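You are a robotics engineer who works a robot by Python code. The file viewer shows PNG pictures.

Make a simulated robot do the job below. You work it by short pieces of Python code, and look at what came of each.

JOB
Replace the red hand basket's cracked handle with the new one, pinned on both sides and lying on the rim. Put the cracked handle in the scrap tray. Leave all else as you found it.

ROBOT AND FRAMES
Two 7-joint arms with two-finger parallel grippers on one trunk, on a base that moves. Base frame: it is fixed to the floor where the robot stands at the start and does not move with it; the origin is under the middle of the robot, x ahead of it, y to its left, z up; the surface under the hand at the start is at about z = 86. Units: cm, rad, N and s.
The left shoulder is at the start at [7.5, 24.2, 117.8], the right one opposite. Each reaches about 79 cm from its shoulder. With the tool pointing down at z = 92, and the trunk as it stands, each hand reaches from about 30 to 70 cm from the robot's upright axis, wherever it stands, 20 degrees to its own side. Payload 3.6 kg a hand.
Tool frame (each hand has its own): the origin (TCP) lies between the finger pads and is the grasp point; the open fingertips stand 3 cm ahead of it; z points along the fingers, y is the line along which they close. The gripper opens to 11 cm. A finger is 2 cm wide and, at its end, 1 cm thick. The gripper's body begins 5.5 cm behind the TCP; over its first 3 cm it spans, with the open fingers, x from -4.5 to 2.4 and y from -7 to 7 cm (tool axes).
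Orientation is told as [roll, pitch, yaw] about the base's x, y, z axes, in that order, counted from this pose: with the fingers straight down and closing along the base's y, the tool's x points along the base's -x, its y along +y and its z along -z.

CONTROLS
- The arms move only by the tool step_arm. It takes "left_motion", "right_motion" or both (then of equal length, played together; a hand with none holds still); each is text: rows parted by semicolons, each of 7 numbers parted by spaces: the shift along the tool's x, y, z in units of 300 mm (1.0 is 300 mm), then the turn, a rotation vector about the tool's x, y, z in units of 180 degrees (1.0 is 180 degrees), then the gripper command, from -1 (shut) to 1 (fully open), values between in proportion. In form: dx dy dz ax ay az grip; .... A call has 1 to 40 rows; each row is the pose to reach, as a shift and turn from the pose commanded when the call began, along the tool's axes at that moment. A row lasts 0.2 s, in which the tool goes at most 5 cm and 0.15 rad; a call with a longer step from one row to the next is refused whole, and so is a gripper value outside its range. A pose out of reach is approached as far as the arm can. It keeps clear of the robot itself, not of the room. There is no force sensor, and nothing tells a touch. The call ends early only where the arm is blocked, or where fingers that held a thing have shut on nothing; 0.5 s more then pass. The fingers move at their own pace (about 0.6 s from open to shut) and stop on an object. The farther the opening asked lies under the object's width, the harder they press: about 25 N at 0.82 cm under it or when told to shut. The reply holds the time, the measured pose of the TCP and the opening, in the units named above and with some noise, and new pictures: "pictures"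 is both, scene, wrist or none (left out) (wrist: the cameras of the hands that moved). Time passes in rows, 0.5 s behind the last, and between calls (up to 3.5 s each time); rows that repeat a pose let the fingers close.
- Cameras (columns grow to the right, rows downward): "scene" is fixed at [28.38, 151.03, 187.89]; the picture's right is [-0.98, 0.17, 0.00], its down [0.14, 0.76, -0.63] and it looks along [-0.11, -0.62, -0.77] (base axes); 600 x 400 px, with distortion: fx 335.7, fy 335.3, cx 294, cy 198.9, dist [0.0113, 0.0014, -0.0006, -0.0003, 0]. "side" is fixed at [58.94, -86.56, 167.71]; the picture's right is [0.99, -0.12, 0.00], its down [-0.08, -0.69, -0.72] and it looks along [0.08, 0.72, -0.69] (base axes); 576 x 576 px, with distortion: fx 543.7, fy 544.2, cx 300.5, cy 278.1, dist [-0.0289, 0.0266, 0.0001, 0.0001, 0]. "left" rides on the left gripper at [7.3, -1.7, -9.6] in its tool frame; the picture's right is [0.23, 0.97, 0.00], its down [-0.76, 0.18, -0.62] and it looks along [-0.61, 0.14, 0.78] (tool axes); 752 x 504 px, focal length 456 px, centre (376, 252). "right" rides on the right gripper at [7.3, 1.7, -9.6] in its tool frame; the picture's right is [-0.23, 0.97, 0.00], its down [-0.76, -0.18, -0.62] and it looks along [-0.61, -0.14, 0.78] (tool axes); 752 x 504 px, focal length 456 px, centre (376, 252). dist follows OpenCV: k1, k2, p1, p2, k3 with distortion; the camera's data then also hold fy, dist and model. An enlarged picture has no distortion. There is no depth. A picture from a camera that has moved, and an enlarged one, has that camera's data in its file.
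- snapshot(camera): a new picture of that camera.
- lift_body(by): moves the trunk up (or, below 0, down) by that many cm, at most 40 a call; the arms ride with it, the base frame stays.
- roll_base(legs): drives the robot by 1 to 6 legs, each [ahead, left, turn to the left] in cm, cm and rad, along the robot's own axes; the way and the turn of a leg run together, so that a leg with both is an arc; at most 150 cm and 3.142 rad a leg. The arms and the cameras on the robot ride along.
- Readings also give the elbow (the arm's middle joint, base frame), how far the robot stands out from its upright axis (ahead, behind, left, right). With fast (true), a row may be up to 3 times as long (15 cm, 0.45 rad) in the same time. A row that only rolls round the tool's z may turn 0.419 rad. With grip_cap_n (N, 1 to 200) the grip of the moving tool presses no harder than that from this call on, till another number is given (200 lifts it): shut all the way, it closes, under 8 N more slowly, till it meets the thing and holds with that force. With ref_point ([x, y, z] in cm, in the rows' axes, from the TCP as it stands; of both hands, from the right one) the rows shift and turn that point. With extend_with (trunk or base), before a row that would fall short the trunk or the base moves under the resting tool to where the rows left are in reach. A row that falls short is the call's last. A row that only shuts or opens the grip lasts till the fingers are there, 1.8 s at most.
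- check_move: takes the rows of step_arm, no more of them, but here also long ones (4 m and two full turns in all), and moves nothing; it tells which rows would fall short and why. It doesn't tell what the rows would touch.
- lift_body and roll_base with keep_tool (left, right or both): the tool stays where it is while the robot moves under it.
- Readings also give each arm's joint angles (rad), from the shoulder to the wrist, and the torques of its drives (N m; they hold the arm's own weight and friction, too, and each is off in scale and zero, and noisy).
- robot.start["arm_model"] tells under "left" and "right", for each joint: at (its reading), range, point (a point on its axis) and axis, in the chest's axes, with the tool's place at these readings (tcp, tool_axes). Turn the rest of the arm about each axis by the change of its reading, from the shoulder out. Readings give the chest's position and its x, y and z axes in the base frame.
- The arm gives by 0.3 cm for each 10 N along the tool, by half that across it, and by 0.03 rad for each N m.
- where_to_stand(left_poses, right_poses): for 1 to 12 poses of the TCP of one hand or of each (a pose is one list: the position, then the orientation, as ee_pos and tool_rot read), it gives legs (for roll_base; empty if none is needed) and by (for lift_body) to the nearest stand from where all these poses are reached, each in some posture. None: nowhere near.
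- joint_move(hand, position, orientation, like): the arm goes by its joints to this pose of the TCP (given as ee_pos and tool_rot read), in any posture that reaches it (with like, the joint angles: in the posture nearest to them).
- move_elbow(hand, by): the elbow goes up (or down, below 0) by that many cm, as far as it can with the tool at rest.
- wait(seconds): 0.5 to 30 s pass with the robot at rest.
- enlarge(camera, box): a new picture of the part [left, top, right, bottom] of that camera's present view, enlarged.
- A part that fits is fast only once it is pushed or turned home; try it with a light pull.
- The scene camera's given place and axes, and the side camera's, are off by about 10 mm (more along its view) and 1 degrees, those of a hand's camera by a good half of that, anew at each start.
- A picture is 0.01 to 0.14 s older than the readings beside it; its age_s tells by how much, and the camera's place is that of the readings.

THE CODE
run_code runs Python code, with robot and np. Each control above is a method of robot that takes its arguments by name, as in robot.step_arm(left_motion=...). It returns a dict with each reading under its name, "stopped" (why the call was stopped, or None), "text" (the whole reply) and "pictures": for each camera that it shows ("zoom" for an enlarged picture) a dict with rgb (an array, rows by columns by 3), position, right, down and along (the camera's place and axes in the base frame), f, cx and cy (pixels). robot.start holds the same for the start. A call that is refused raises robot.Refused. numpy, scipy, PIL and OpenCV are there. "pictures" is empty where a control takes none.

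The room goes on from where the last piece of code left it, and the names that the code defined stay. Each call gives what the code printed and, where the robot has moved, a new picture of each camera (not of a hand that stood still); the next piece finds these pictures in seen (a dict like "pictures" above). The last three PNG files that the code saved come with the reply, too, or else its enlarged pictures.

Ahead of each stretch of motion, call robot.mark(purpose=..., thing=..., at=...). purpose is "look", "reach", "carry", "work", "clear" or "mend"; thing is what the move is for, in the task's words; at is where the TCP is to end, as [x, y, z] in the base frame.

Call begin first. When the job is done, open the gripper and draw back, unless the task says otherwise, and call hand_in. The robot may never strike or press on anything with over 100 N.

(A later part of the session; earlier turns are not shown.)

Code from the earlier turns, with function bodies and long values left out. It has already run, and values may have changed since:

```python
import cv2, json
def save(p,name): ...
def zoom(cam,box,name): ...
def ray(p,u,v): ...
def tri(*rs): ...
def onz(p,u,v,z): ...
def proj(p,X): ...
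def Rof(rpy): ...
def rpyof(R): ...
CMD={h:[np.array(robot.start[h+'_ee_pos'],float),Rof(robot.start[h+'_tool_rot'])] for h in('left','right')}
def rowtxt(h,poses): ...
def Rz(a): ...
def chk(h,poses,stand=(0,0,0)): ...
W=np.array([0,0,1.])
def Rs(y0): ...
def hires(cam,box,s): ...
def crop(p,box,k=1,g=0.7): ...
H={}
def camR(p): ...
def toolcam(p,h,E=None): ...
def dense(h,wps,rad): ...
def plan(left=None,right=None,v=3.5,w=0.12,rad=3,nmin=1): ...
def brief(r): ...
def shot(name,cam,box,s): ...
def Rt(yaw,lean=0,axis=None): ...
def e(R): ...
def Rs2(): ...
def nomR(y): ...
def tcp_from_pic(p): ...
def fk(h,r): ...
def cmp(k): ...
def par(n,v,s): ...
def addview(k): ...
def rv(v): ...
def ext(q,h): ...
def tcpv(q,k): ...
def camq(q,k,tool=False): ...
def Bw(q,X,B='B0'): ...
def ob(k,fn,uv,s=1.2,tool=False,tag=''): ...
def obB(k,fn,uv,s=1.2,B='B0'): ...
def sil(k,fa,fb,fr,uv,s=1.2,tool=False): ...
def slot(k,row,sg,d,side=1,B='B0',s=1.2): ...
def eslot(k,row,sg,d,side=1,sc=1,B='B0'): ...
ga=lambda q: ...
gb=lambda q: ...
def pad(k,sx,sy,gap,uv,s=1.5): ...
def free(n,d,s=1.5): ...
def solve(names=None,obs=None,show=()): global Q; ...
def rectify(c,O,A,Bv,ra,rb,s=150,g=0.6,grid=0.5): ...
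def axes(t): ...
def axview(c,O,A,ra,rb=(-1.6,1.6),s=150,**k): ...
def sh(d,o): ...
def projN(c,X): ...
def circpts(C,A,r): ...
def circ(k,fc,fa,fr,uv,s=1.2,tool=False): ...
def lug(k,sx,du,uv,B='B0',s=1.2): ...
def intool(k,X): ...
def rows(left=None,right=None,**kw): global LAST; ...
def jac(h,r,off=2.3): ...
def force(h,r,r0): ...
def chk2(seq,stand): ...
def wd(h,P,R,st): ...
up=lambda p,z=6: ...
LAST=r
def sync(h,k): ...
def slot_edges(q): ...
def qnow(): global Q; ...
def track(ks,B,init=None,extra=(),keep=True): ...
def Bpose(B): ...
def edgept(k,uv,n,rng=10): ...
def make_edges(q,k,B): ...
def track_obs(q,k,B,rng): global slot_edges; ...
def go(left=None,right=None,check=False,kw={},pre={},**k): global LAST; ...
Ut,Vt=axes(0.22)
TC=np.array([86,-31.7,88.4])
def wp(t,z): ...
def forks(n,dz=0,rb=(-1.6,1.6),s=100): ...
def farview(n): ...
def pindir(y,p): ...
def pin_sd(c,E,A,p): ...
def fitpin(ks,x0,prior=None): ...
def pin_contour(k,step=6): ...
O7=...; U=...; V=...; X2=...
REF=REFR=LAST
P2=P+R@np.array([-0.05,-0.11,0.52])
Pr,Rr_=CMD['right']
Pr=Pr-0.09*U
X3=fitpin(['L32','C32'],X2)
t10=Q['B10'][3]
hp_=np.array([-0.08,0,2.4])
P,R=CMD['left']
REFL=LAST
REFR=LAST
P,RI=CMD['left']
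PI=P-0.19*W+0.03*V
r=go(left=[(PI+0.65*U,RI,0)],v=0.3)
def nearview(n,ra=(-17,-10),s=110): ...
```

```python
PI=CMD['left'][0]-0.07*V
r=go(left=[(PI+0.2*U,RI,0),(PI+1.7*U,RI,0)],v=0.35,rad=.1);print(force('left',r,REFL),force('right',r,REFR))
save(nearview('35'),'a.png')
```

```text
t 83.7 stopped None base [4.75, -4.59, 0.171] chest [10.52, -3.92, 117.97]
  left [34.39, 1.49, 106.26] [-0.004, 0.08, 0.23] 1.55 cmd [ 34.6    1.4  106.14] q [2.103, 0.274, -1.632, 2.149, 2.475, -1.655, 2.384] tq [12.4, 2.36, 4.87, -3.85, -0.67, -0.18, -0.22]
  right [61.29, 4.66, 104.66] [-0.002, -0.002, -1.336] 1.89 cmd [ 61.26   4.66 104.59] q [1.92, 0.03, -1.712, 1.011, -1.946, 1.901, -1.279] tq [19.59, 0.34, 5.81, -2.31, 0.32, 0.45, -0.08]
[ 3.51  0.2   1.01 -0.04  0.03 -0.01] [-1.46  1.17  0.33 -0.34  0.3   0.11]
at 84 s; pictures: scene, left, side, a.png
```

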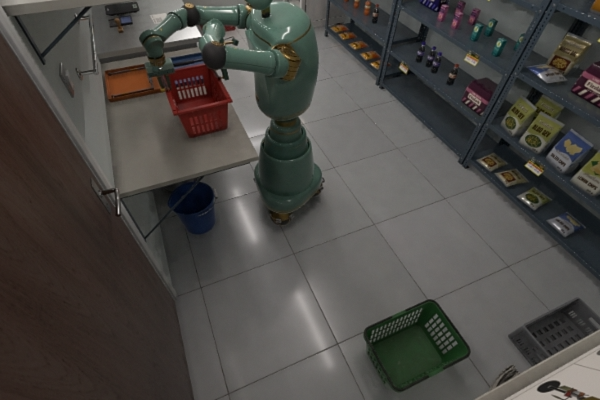

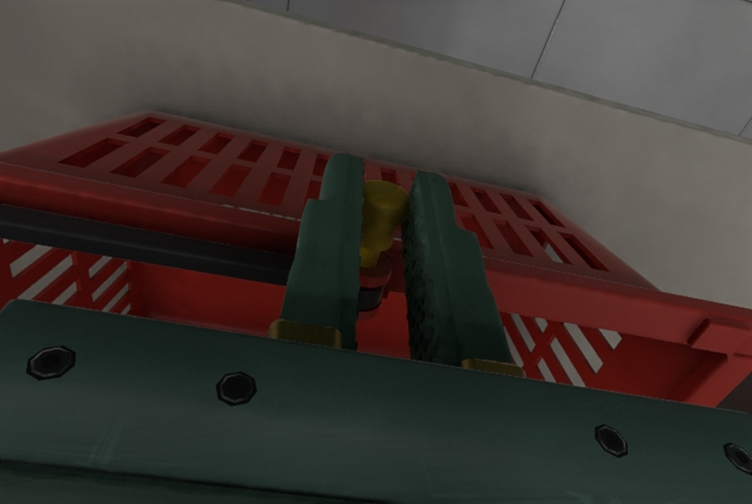

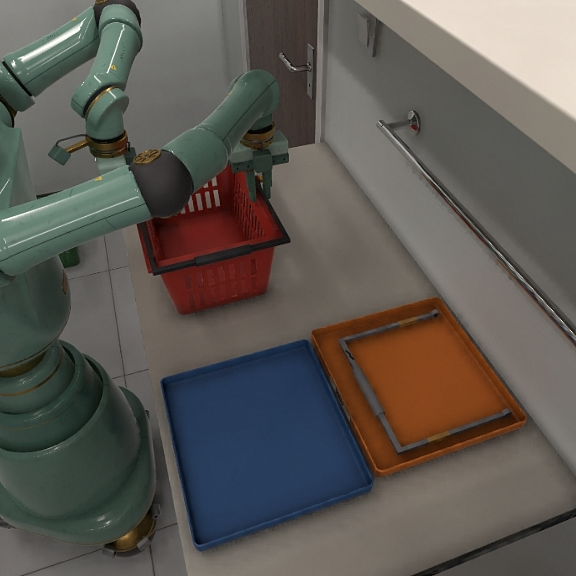

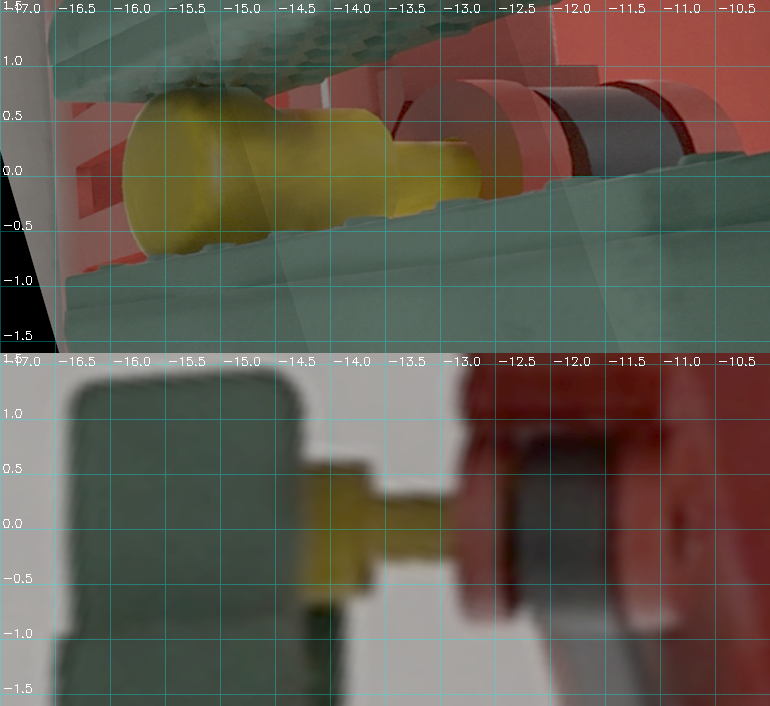

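```python
robot.mark(purpose='work',thing="near pin, pressed home",at=(PI+3.1*U).tolist())
r=go(left=[(PI+3.12*U,RI,0)],v=0.3);print(force('left',r,REFL),force('right',r,REFR))
a=nearview('36',(-16,-10));O1,U1,V1=Bpose('B1')
b=np.vstack([axview(camq(Q,'L5'),O1,U1,(-16,-10),s=110,g=.5),axview(camq(Q,'C5'),O1,U1,(-16,-10),s=110)]);save(np.hstack([a,b]),'a.png')
```

```text
t 85.2 stopped None base [4.75, -4.6, 0.171] chest [10.5, -3.91, 117.97]
  left [35.57, 1.8, 106.24] [-0.005, 0.089, 0.228] 1.55 cmd [ 35.98   1.74 106.14] q [2.093, 0.283, -1.641, 2.112, 2.484, -1.672, 2.344] tq [12.51, 3.0, 4.39, -7.03, -3.0, -1.26, -0.2]
  right [61.5, 4.55, 104.74] [0.006, -0.003, -1.341] 1.89 cmd [ 61.26   4.66 104.59] q [1.92, 0.03, -1.712, 1.005, -1.948, 1.897, -1.279] tq [18.09, -1.15, 6.84, -0.83, 1.3, 1.14, -0.02]
[13.58 -4.37 -2.14  0.28 -0.06 -0.05] [-6.06  3.18 -0.17 -0.22  0.24  0.05]
at 85 s; pictures: scene, left, side, a.png
```

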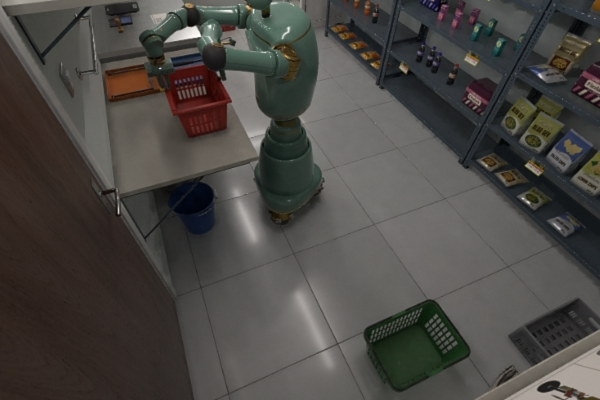

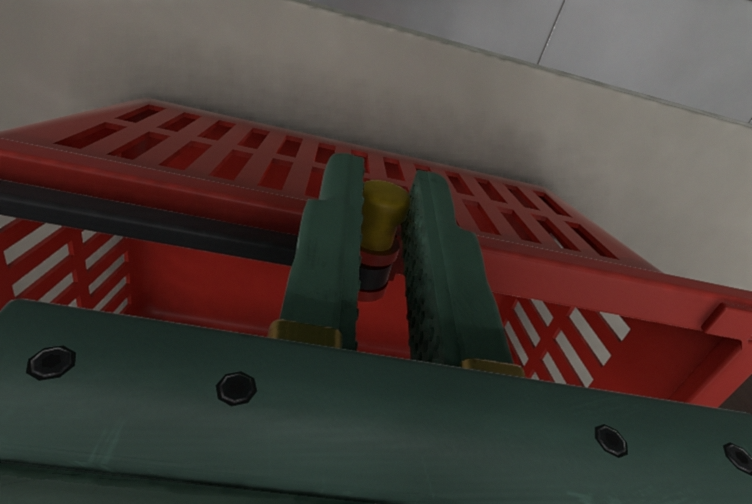

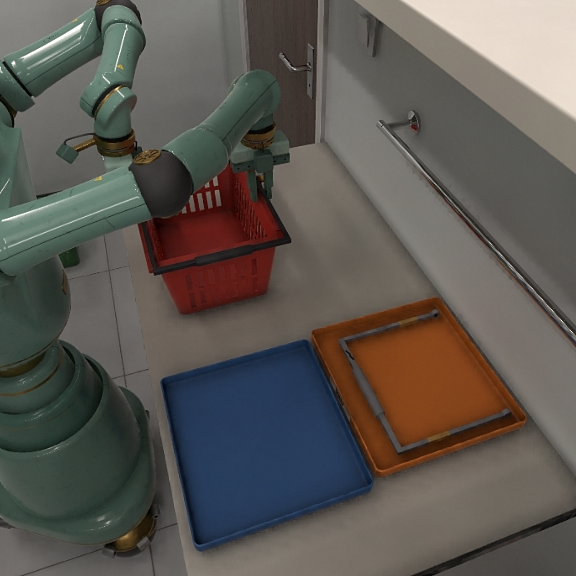

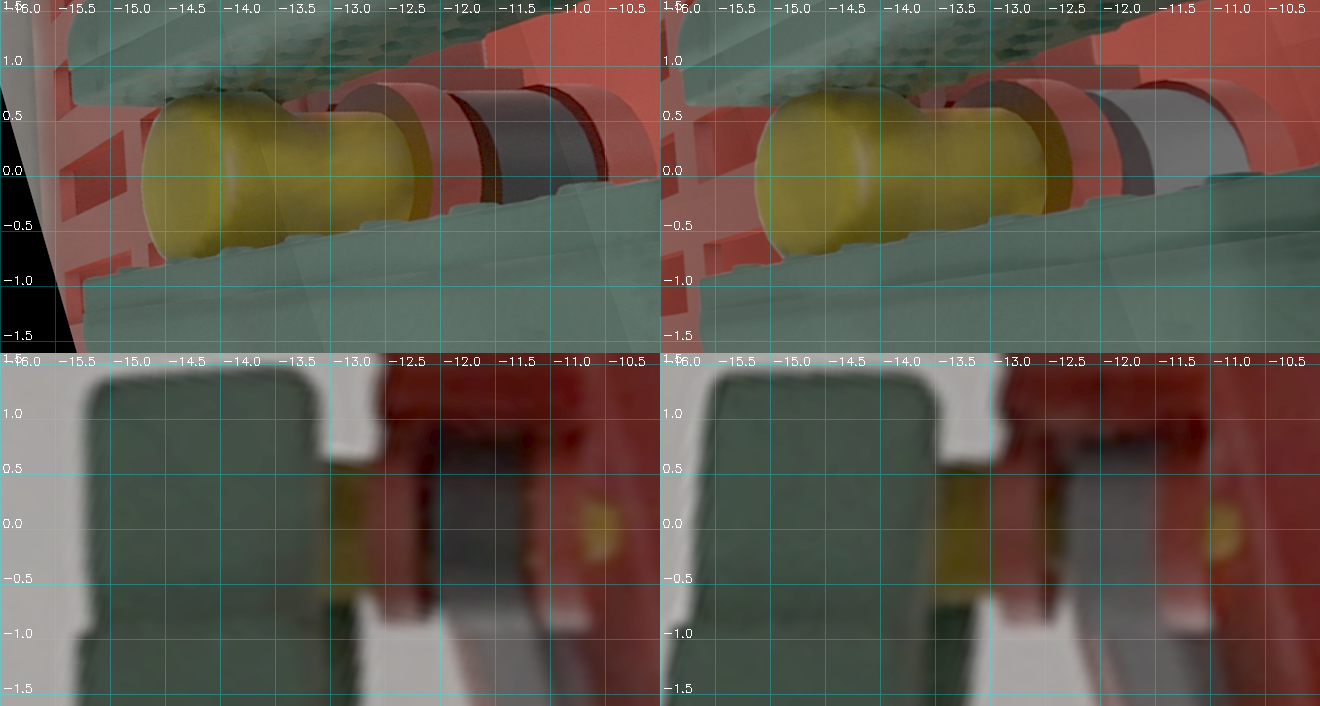

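```python
robot.mark(purpose='work',thing="near pin, light pull to check",at=(PI+2.18*U).tolist())
r=go(left=[(PI+2.18*U,RI,0)],v=0.3);print(force('left',r,REFL),force('right',r,REFR))
save(nearview('37',(-16,-10)),'a.png')
```

```text
t 86.3 stopped None base [4.75, -4.6, 0.171] chest [10.53, -3.92, 117.97]
  left [35.19, 1.68, 106.24] [-0.004, 0.075, 0.23] 1.55 cmd [ 35.07   1.52 106.14] q [2.103, 0.276, -1.641, 2.129, 2.471, -1.66, 2.365] tq [12.73, 0.07, 5.91, -1.68, 0.91, 0.73, -0.17]
  right [61.18, 4.74, 104.63] [0.001, -0.002, -1.332] 1.89 cmd [ 61.26   4.66 104.59] q [1.922, 0.031, -1.71, 1.021, -1.946, 1.899, -1.276] tq [19.54, 3.47, 5.7, -3.05, -0.3, -0.31, 0.1]
[-5.29  0.1   3.92  0.19 -0.26  0.01] [ 1.72 -1.14 -0.65  0.22  0.09 -0.03]
at 86 s; pictures: scene, right, left, side, a.png
```

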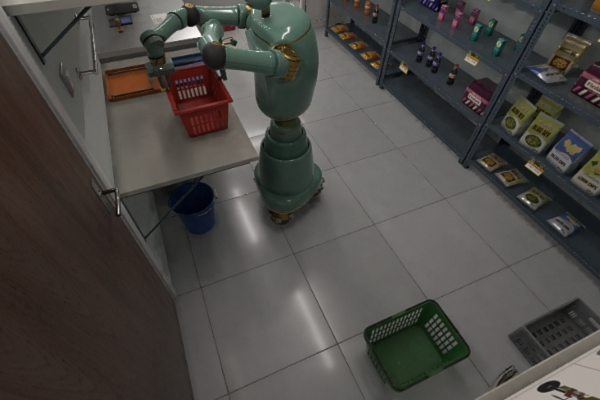

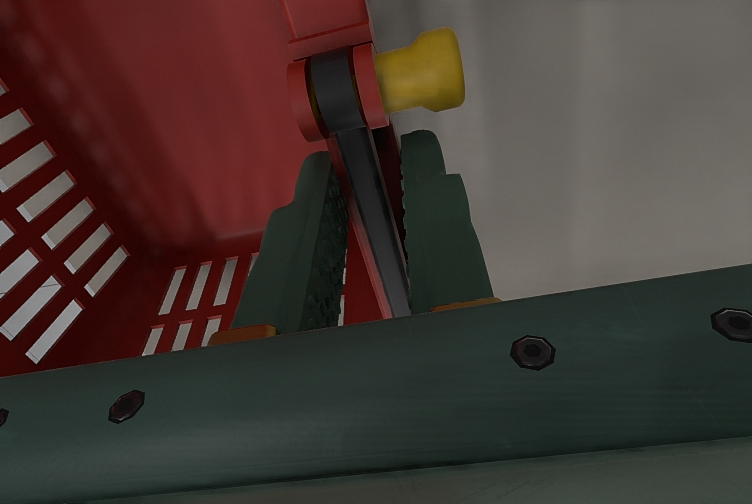

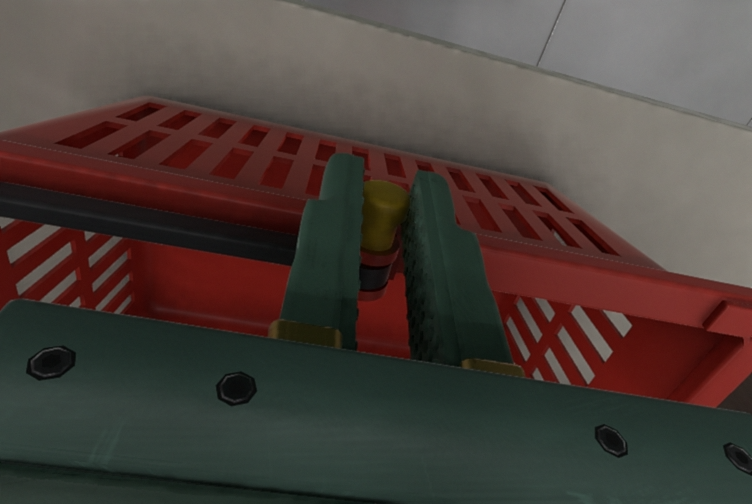

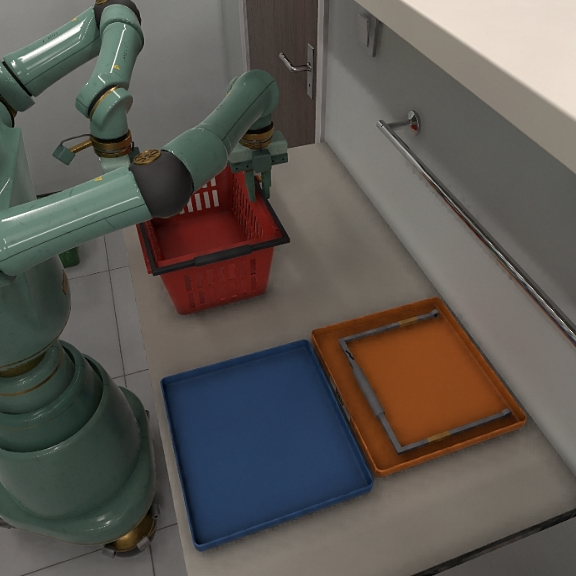

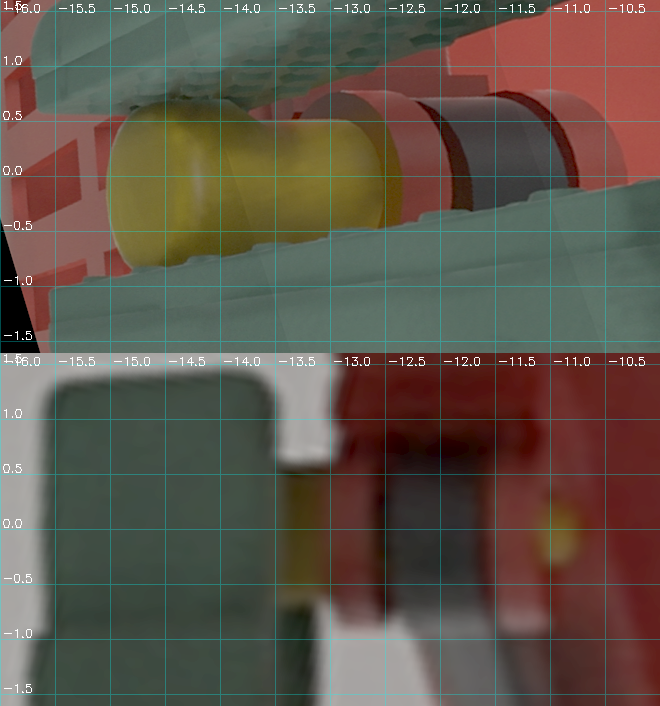

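```python
P,R=CMD['left'];Pr,Rr_=CMD['right']
robot.mark(purpose='clear',thing="basket with its new handle",at=[44,20,118])
r=go(left=[(P+6*W,R,4.),([44,20,118],R,11.)],right=[(Pr+7*W,Rr_,4.),([56,-22,118],Rr_,11.)],pre={'left':(2,3.4),'right':(2,3.6)},v=3.2,rad=2.2)
if r:
    shot('S38','side',[110,135,310,320],6);shot('C38','scene',[150,55,240,140],6);shot('S38t','side',[150,285,540,555],3)
    track(['S38','C38'],'B11',Q['B10']);O7,U,V=Bpose('B11');print(Q['B11']-Q['B0'])
    save(np.vstack([np.hstack([axview(camq(Q,k),O7,U,(-15.5,-10),s=100),axview(camq(Q,k),O7,U,(10,15.5),s=100)]) for k in('S38','C38')]),'a.png')
    save(np.hstack([crop(H['S38'],[0,0,1200,1110],.6)['rgb'],cv2.resize(crop(H['C38'],[0,0,540,510])['rgb'],(705,666))]),'b.png')
    save(rectify(camq(Q,'S38t'),TC,Ut,Vt,(-17,17),(-18,18),18,grid=2),'c.png')
```

```text
CHECK 16 left hand would fall short: row 15, 16 (row 15: joint 5 at its end (1 is at the shoulder); short by 1.1 cm and 0.017 rad; another posture of the arm reaches the last pose; with extend_with the robot looks for a place from which the rows are in reach)
at 86 s; pictures: scene, side
```

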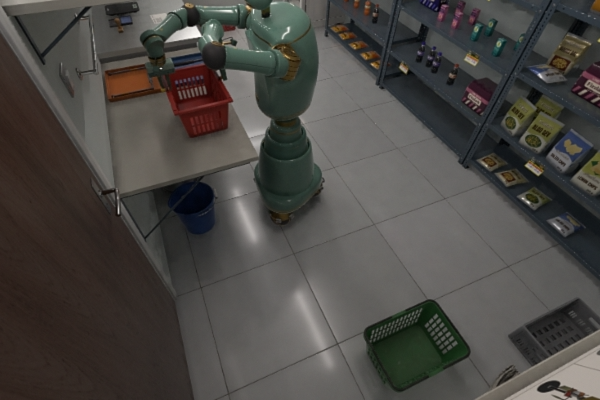

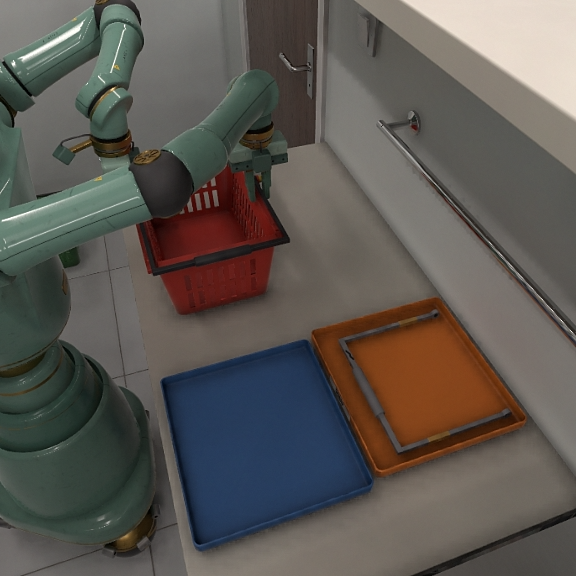

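```python
robot.mark(purpose='clear',thing="basket with its new handle",at=[44,22,117])
r=go(left=[(P+6*W,R,4.),([44,22,117],Rt(t10,.12),11.)],right=[(Pr+7*W,Rr_,4.),([54,-27,117],Rr_,11.)],pre={'left':(2,3.4),'right':(2,3.6)},v=3.2,rad=2.2)
if r:
    shot('S38','side',[110,135,310,320],6);shot('C38','scene',[150,55,240,140],6);shot('S38t','side',[150,285,540,555],3)
    track(['S38','C38'],'B11',Q['B10']);O7,U,V=Bpose('B11');print(Q['B11']-Q['B0'])
    save(np.vstack([np.hstack([axview(camq(Q,k),O7,U,(-15.5,-10),s=100),axview(camq(Q,k),O7,U,(10,15.5),s=100)]) for k in('S38','C38')]),'a.png')
    save(np.hstack([crop(H['S38'],[0,0,1200,1110],.6)['rgb'],cv2.resize(crop(H['C38'],[0,0,540,510])['rgb'],(705,666))]),'b.png')
    save(rectify(camq(Q,'S38t'),TC,Ut,Vt,(-17,17),(-18,18),18,grid=2),'c.png')
```

```text
t 90.6 stopped None base [4.74, -4.59, 0.171] chest [10.48, -3.89, 118.04]
  left [43.7, 22.24, 117.01] [-0.001, -0.117, 0.235] 10.88 cmd [ 44.  22. 117.] q [2.264, 0.826, -1.611, 1.983, 2.665, -2.114, 1.965] tq [11.46, -2.65, 5.41, -3.76, -0.1, 0.05, -0.14]
  right [53.96, -27.11, 117.14] [0.001, -0.002, -1.335] 10.84 cmd [ 54. -27. 117.] q [2.361, 0.99, -1.801, 1.806, -1.969, 2.244, -1.623] tq [12.64, -5.06, 5.6, -3.38, -0.09, 0.0, 0.0]
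['C38 edges 44']
B11 [ 48.9185   4.9485 103.9354   0.2358] +- [0.157 0.061 0.001 0.01 ]
rms 0.758478500089613
[-1.36356339e+00 -5.84306901e-02  3.06039861e-04  1.45355259e-02]
at 91 s; pictures: scene, right, left, side, a.png, b.png, c.png
```

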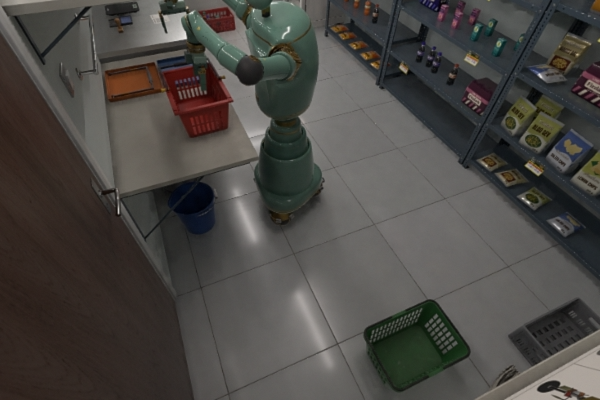

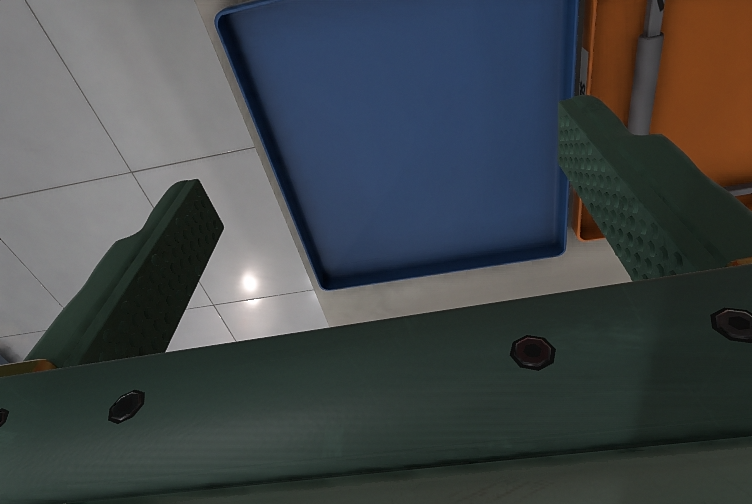

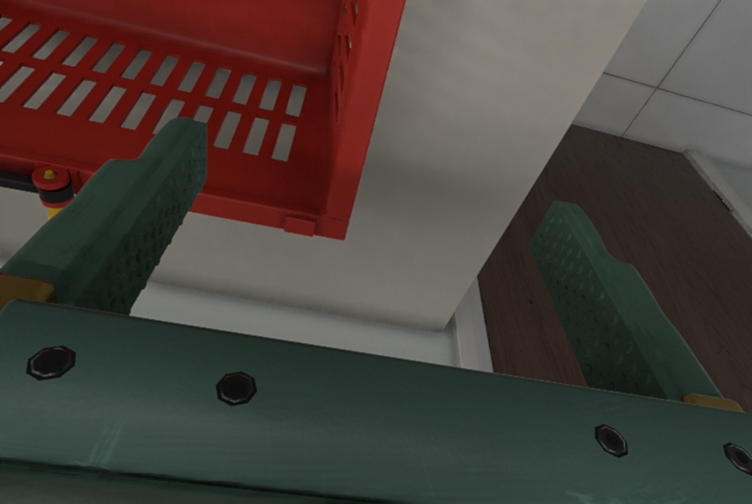

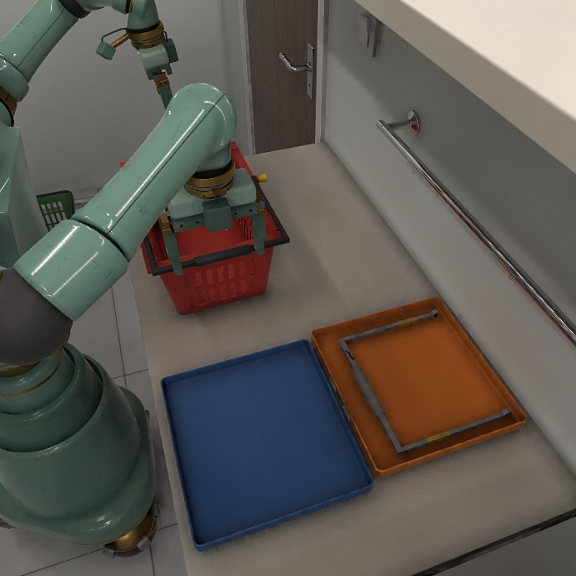

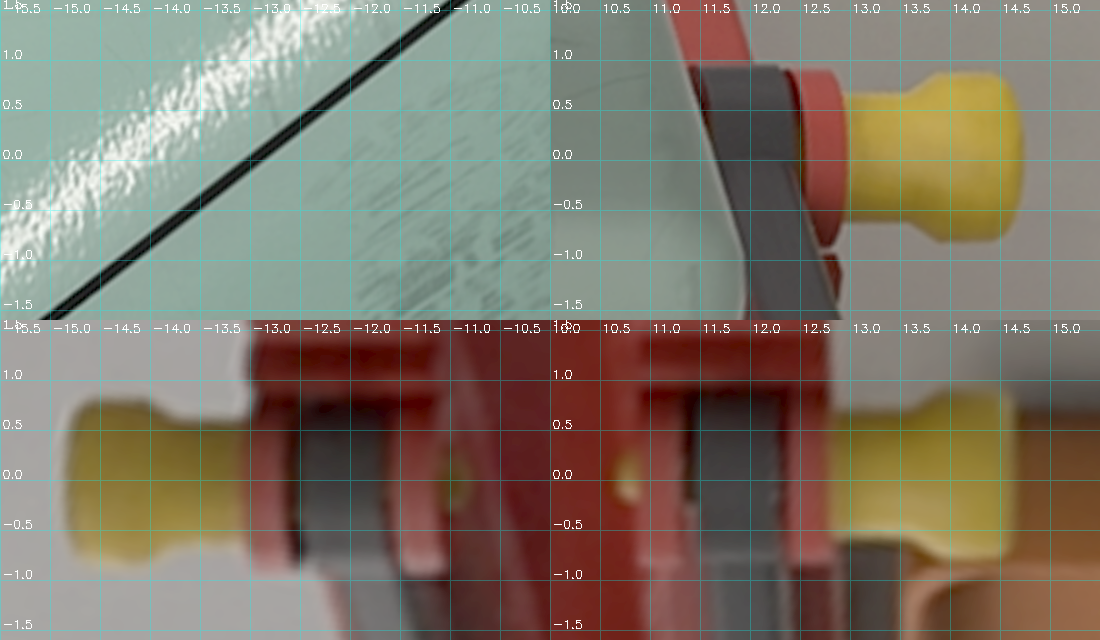

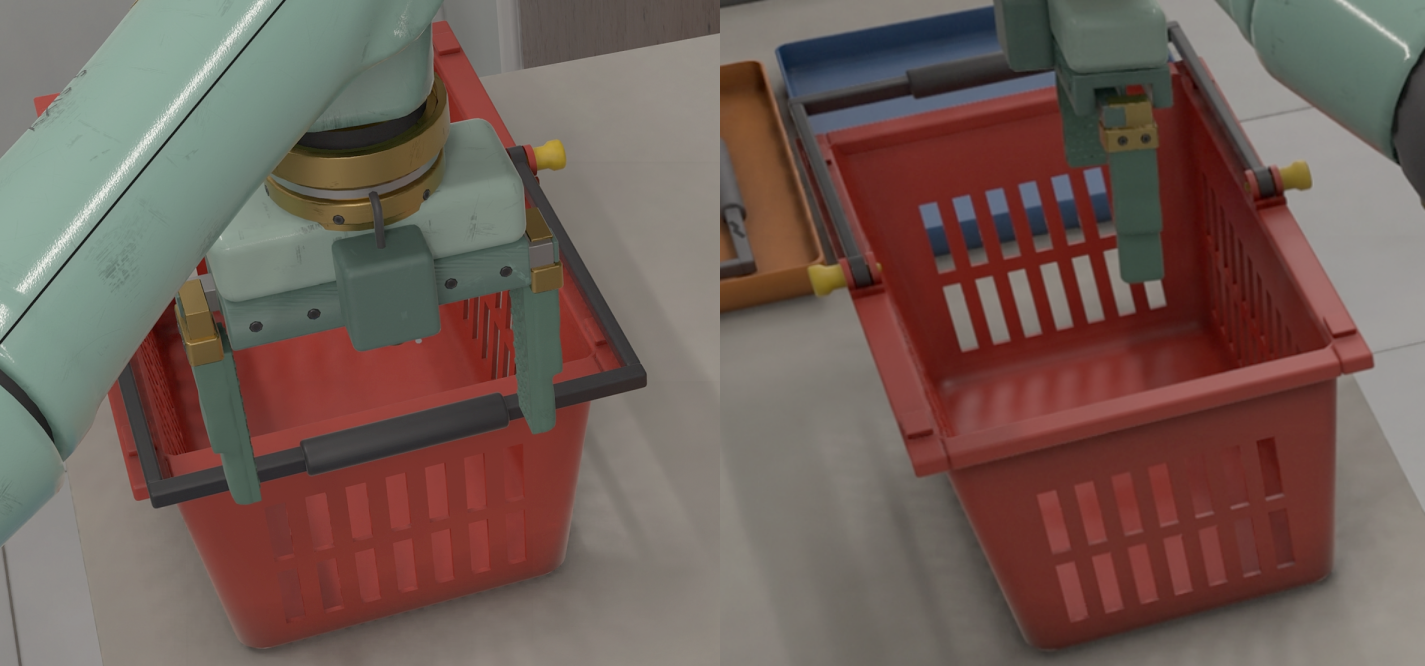

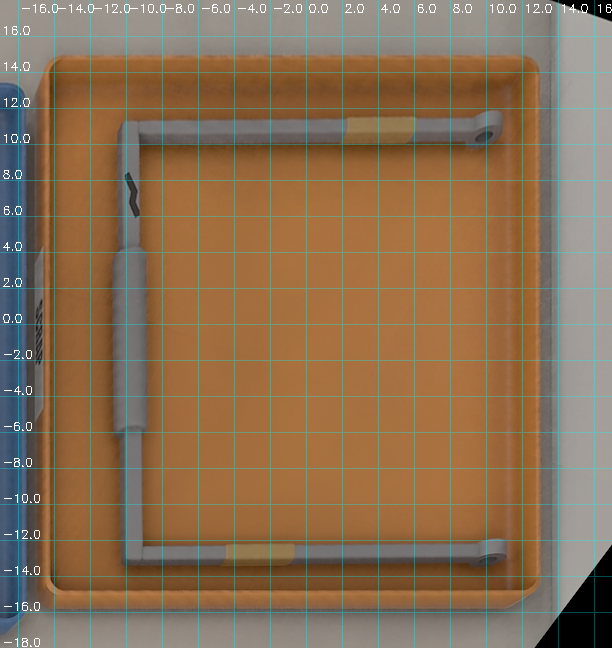

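Request:
hand_in()

```text
Handed in.
```

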